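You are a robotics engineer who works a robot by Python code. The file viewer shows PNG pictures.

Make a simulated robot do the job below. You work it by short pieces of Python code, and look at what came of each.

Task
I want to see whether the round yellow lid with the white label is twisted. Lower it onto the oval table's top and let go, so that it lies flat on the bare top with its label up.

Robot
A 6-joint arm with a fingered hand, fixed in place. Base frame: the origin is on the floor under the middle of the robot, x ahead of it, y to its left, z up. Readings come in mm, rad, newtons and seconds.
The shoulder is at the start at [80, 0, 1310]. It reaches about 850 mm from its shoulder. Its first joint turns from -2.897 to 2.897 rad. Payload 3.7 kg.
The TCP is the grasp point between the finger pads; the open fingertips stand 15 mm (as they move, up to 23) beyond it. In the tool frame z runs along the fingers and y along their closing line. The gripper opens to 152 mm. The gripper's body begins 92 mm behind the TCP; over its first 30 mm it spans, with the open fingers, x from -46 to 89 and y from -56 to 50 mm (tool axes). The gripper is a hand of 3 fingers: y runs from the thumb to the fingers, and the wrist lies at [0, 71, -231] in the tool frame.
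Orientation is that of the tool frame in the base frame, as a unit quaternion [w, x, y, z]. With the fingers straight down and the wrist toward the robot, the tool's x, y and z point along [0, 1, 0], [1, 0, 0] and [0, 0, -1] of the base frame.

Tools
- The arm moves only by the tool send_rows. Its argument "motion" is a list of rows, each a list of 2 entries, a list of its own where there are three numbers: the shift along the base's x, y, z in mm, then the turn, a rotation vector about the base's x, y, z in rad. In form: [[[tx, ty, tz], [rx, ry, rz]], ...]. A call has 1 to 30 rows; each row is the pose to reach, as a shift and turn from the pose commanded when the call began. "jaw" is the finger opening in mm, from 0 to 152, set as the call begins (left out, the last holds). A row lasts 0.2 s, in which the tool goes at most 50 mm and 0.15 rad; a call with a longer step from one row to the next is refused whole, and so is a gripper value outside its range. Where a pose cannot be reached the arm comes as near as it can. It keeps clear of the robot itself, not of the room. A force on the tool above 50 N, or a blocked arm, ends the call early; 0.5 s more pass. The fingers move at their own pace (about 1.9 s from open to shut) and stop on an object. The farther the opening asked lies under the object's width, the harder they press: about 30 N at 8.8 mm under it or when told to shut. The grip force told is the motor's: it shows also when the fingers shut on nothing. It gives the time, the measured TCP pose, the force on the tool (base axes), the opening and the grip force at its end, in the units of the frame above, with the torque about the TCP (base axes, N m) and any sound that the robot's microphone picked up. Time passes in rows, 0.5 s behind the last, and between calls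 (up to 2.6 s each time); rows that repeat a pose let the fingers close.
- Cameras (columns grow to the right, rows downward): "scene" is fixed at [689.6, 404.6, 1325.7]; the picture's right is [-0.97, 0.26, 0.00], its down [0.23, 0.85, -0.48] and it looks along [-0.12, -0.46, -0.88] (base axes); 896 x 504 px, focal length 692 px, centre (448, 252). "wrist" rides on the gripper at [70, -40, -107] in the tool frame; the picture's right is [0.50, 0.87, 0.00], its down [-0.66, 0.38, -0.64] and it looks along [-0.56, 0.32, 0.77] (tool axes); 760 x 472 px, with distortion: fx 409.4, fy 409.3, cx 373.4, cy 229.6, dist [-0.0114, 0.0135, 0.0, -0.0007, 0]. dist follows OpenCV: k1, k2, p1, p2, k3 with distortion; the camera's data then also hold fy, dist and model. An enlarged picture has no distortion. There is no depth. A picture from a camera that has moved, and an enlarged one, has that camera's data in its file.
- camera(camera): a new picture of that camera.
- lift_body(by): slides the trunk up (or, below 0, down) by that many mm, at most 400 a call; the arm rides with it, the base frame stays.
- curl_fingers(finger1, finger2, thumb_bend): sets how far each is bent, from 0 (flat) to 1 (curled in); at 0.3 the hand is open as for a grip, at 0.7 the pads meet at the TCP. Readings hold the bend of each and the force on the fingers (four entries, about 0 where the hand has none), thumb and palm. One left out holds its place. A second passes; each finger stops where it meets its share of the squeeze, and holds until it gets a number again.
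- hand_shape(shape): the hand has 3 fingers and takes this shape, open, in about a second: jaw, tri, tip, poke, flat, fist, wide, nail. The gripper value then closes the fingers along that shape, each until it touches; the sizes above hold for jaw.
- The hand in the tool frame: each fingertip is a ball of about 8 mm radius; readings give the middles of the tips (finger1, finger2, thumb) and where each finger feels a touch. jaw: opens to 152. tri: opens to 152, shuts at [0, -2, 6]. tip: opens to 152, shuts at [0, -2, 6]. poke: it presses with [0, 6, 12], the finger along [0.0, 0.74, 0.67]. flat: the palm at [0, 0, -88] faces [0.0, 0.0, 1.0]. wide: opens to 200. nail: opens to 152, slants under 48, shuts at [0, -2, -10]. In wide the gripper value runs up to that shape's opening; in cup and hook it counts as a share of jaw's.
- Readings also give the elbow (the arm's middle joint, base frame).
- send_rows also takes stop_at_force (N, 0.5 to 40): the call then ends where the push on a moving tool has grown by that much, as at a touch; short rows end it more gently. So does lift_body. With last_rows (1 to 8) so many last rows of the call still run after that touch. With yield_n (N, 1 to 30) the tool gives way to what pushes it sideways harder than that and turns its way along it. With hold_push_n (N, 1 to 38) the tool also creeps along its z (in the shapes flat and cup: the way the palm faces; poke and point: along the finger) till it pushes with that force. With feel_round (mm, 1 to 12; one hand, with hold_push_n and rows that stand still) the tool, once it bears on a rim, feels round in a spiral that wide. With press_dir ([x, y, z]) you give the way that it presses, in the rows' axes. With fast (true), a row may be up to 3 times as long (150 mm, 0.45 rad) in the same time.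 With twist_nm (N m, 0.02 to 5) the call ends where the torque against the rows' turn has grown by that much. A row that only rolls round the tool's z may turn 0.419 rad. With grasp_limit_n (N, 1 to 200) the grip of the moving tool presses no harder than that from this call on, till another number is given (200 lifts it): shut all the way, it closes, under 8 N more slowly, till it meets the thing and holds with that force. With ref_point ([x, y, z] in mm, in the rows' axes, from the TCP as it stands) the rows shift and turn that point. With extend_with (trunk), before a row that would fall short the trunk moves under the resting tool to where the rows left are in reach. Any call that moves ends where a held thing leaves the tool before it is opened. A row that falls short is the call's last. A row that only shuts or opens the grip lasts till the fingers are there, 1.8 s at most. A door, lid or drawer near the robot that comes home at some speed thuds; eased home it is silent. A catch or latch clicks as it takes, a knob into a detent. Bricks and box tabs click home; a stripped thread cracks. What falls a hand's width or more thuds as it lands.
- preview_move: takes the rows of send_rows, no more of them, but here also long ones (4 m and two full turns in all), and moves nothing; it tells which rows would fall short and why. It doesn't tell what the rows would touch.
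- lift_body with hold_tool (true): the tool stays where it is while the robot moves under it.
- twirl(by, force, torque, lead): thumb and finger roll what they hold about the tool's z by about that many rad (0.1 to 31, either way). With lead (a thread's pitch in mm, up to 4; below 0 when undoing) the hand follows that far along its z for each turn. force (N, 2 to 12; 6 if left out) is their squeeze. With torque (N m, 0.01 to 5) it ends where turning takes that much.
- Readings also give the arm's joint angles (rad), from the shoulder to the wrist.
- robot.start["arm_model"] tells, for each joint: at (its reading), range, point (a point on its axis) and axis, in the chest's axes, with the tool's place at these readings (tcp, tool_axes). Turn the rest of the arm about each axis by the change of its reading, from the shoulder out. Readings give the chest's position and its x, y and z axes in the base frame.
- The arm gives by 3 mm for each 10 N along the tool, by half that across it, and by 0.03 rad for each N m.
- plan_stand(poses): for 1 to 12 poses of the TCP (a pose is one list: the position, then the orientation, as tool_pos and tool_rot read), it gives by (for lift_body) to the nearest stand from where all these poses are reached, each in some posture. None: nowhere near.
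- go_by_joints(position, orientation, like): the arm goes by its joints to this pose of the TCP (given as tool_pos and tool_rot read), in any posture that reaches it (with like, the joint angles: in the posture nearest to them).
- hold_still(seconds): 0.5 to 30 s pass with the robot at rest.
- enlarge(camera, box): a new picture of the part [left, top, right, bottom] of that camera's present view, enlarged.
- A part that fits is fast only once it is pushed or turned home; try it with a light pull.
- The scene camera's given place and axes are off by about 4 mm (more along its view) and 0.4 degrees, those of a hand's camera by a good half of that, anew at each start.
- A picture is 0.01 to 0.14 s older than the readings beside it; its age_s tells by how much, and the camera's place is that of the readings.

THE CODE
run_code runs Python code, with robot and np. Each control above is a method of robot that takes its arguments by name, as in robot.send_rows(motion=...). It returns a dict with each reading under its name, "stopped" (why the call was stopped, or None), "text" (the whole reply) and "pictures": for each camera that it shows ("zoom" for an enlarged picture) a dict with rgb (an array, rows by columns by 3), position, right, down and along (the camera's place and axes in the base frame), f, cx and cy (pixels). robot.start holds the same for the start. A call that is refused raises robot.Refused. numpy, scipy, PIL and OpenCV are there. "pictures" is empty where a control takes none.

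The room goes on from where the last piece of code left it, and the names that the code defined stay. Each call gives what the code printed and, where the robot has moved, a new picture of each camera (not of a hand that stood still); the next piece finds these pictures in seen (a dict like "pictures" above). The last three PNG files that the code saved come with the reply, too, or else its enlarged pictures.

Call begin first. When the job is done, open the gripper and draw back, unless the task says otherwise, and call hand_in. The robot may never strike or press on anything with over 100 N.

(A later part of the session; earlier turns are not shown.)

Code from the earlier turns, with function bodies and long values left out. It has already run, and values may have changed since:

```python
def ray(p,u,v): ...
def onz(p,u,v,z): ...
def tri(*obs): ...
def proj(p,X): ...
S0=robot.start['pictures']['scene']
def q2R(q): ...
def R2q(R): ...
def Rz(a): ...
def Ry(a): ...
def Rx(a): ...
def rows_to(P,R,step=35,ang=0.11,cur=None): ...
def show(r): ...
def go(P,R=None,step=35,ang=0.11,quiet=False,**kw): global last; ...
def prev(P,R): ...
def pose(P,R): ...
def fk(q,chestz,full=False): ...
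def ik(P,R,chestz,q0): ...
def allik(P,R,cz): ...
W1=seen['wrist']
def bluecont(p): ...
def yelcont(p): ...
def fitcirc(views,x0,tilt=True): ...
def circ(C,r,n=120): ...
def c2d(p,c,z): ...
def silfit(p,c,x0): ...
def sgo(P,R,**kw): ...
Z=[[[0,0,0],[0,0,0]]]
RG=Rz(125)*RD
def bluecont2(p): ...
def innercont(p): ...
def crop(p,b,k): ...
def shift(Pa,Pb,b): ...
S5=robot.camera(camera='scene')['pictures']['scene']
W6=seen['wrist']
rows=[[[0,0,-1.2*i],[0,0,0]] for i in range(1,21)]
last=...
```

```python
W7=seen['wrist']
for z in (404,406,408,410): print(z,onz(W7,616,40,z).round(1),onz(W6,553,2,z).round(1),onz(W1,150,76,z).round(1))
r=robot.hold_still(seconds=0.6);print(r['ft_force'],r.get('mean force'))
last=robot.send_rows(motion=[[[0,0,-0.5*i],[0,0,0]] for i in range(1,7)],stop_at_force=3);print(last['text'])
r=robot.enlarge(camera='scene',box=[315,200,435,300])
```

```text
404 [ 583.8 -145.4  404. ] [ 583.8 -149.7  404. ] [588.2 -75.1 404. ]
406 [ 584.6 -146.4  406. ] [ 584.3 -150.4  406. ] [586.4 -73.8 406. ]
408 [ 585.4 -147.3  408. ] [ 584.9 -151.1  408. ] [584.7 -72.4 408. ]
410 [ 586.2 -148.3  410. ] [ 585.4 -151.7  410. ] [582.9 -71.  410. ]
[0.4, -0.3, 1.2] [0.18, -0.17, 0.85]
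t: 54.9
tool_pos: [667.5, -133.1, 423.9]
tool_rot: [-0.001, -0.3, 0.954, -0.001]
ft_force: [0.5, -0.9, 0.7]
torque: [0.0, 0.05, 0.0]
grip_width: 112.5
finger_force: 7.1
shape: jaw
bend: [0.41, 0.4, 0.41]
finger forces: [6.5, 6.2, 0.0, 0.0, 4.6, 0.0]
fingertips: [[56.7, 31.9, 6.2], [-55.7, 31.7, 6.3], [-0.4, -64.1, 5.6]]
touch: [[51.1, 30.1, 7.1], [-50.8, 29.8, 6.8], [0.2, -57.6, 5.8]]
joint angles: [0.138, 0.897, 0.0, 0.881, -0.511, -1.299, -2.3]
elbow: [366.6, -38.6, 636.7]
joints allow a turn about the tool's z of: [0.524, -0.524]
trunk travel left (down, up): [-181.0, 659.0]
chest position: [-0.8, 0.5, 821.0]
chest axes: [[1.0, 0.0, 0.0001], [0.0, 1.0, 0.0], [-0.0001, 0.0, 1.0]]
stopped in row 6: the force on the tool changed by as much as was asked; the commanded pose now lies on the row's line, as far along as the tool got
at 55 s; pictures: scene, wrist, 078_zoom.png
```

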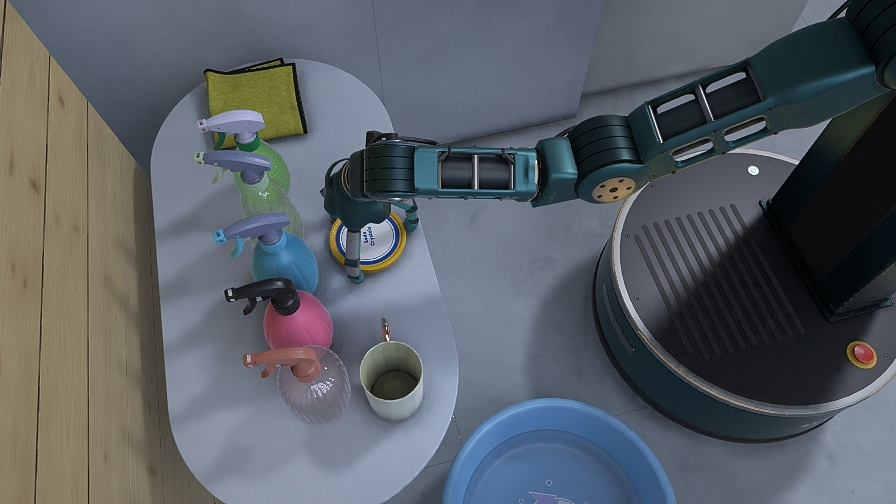

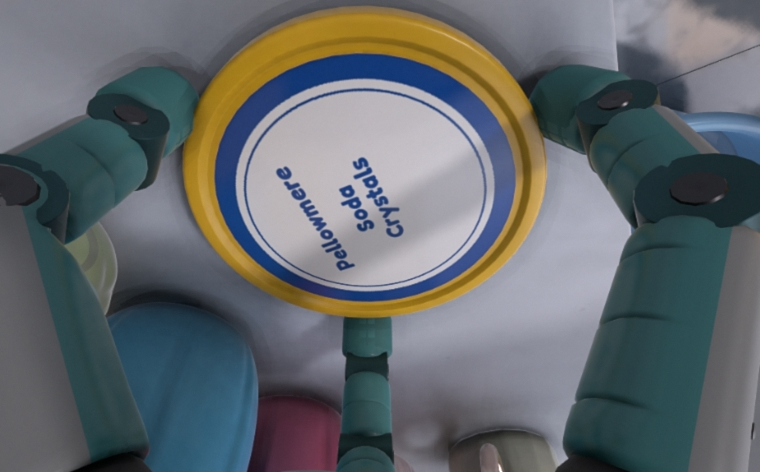

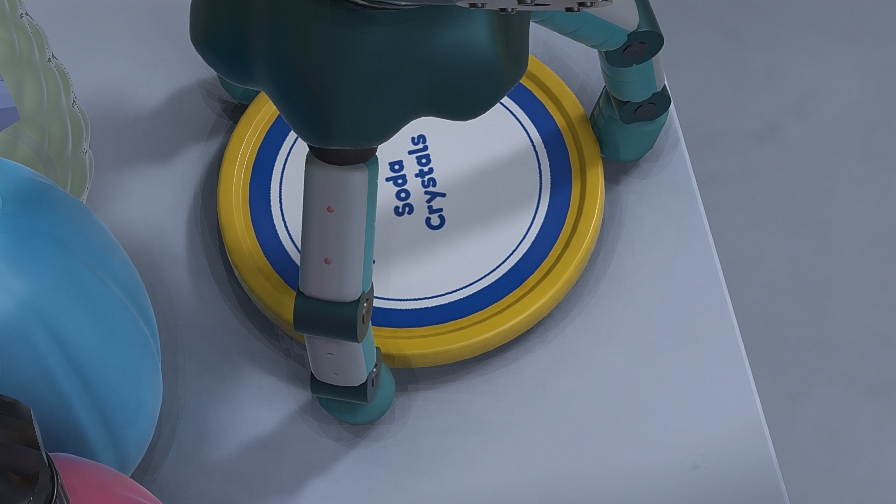

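```python
last=robot.send_rows(motion=Z*4,jaw=118);show(last)
last=robot.send_rows(motion=[[[0,0,0.5],[0,0,0]]]+[[[0,0,1],[0,0,0]]]*4,jaw=136);print(last['text'])
```

```text
{'stopped': None, 't': 56.2, 'tool_pos': [667.7, -133.1, 423.8], 'tool_rot': [-0.001, -0.3, 0.954, -0.002], 'ft_force': [-0.3, -0.9, -0.8], 'torque': [-0.01, 0.03, -0.02], 'grip_width': 117.9, 'finger_force': 0.1, 'finger forces': [0.3, 0.1, 0.0, 0.1, 0.0, 0.0], 'fingertips': [[57.6, 34.4, 5.9], [-58.5, 34.0, 5.6], [0.3, -67.0, 6.7]], 'joint angles': [0.138, 0.897, 0.0, 0.881, -0.513, -1.297, -2.3]}
t: 57.8
tool_pos: [667.6, -136.5, 425.4]
tool_rot: [-0.001, -0.3, 0.954, -0.002]
ft_force: [-0.3, -0.2, 0.2]
mean force: [0.07, -0.24, 0.13]
torque: [-0.02, 0.01, -0.01]
grip_width: 137.2
finger_force: 0.1
shape: jaw
bend: [0.34, 0.34, 0.34]
finger forces: [0.1, 0.0, 0.0, 0.1, 0.0, 0.0]
fingertips: [[66.2, 37.7, 7.2], [-66.3, 37.9, 6.5], [-0.5, -77.2, 6.1]]
joint angles: [0.14, 0.895, 0.0, 0.887, -0.511, -1.299, -2.304]
elbow: [368.0, -39.5, 636.0]
joints allow a turn about the tool's z of: [0.524, -0.524]
trunk travel left (down, up): [-181.0, 659.0]
chest position: [-0.6, 0.5, 821.0]
chest axes: [[1.0, 0.0, -0.0001], [0.0, 1.0, 0.0], [0.0001, 0.0, 1.0]]
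at 58 s; pictures: scene, wrist
```

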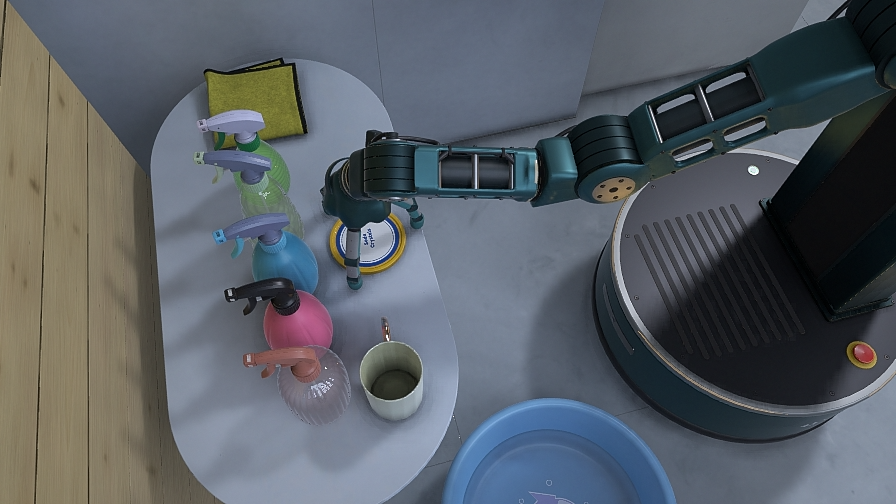

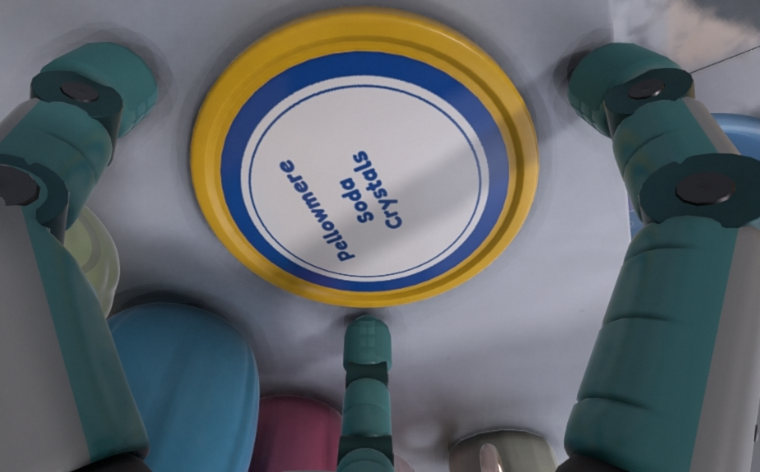

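```python
sgo([667,-135,470],RG,step=8,stop_at_force=4)
sgo([655,-135,580],RG,step=15,stop_at_force=5)
sgo([600,-240,590],RG,step=20,jaw=152)
W8=robot.camera(camera='wrist')['pictures']['wrist'];S8=robot.camera(camera='scene')['pictures']['scene']
for n,b in dict(clear=(240,348,275,380),pink=(222,280,262,315),blue=(212,215,290,255),pale=(192,150,270,180),green=(195,110,262,138),cloth=(205,60,300,110),mug=(388,417,420,426)).items():
    print(n,shift(S0,S8,b))
r=robot.enlarge(camera='scene',box=[300,190,440,300]);SZ8=r['pictures']['zoom']
```

```text
{'stopped': None, 't': 60.1, 'tool_pos': [666.9, -132.8, 468.5], 'tool_rot': [-0.001, -0.3, 0.954, -0.002], 'ft_force': [-0.2, 0.5, -0.2], 'torque': [-0.01, -0.03, 0.02], 'grip_width': 137.2, 'finger_force': 0.0, 'finger forces': [0.1, 0.0, 0.0, 0.1, 0.0, 0.1], 'fingertips': [[66.2, 37.7, 7.2], [-66.3, 37.9, 6.5], [-0.5, -77.2, 6.1]], 'joint angles': [0.136, 0.923, 0.0, 0.997, -0.499, -1.421, -2.368]}
{'stopped': None, 't': 65.1, 'tool_pos': [653.8, -135.4, 581.7], 'tool_rot': [0.002, -0.303, 0.953, 0.001], 'ft_force': [0.2, -0.2, 0.4], 'torque': [-0.02, -0.03, -0.02], 'grip_width': 137.2, 'finger_force': 0.1, 'finger forces': [0.0, 0.1, 0.1, 0.0, 0.0, 0.0], 'fingertips': [[66.2, 37.7, 7.2], [-66.3, 37.9, 6.5], [-0.5, -77.2, 6.1]], 'joint angles': [0.145, 1.037, 0.0, 1.203, -0.485, -1.696, -2.527]}
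{'stopped': None, 't': 66.7, 'tool_pos': [601.5, -240.3, 589.7], 'tool_rot': [0.003, -0.304, 0.953, 0.002], 'ft_force': [0.1, 0.1, 0.2], 'torque': [-0.02, 0.03, -0.04], 'grip_width': 151.6, 'finger_force': 0.1, 'finger forces': [0.0, 0.1, 0.1, 0.0, 0.1, 0.1], 'fingertips': [[72.6, 42.6, 5.3], [-73.2, 42.1, 6.3], [0.0, -83.5, 5.9]], 'joint angles': [0.365, 0.979, 0.0, 1.379, -0.365, -1.737, -2.728]}
clear (-0.25, 0.25, 0.93)
pink (0.0, 0.0, 0.99)
blue (0.0, 0.0, 0.78)
pale (0.0, 0.0, 0.91)
green (0.0, 0.0, 1.0)
cloth (0.0, 0.0, 1.0)
mug (0.0, 0.0, 0.98)
at 67 s; pictures: scene, wrist, 091_zoom.png
```

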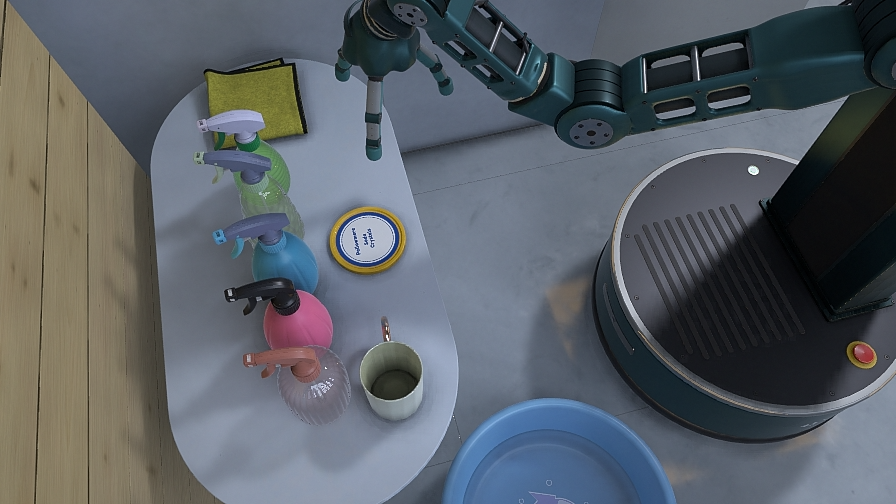

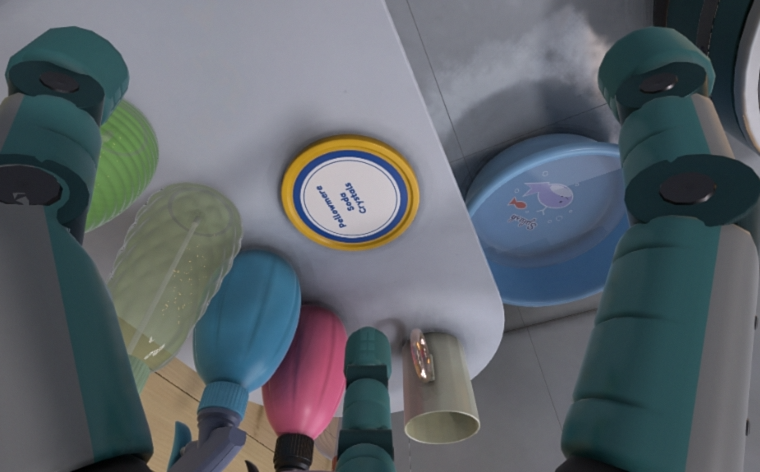

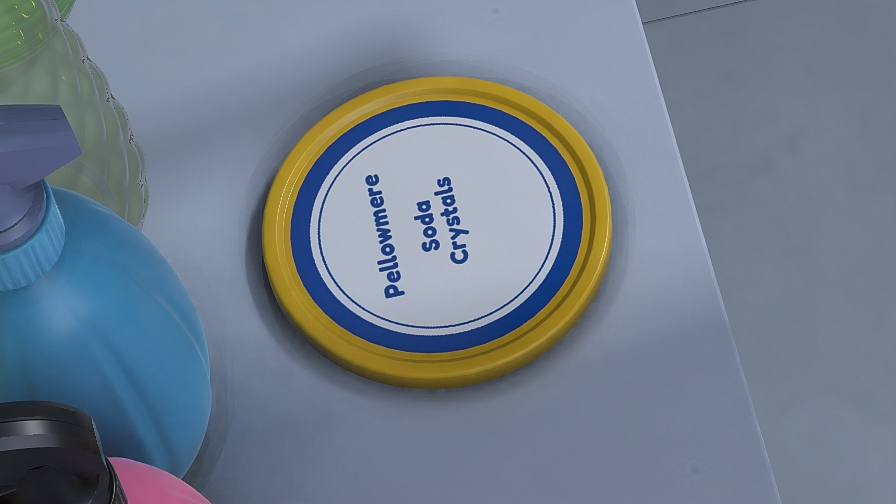

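```python
r=robot.enlarge(camera='wrist',box=[265,120,435,265]);WZ8=r['pictures']['zoom']
def ringcont(p):
    return innercont(p)
c1,c2=ringcont(WZ8),ringcont(SZ8)
print(fitcirc([(WZ8,c1),(SZ8,c2)],[667,-135,417,48,0,0]))
print(c2d(WZ8,c1,417),c2d(SZ8,c2,417))
```

```text
(array([ 6.72816e+02, -1.32595e+02,  4.13238e+02,  4.83740e+01,
       -7.00000e-03, -6.00000e-03]), np.float64(0.2))
(array([ 671.6, -135. ,   47.9]), np.float64(0.08)) (array([ 672.7, -130.3,   48. ]), np.float64(0.12))
at 67 s; pictures: 093_zoom.png
```

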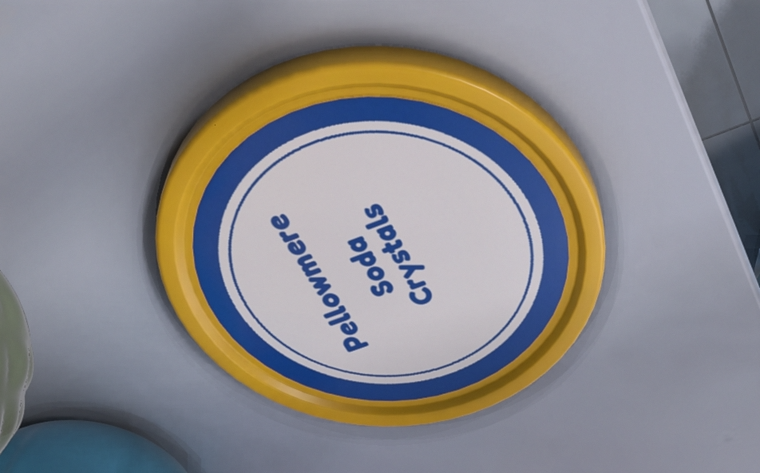

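Request:
hand_in()

```text
Handed in.
```

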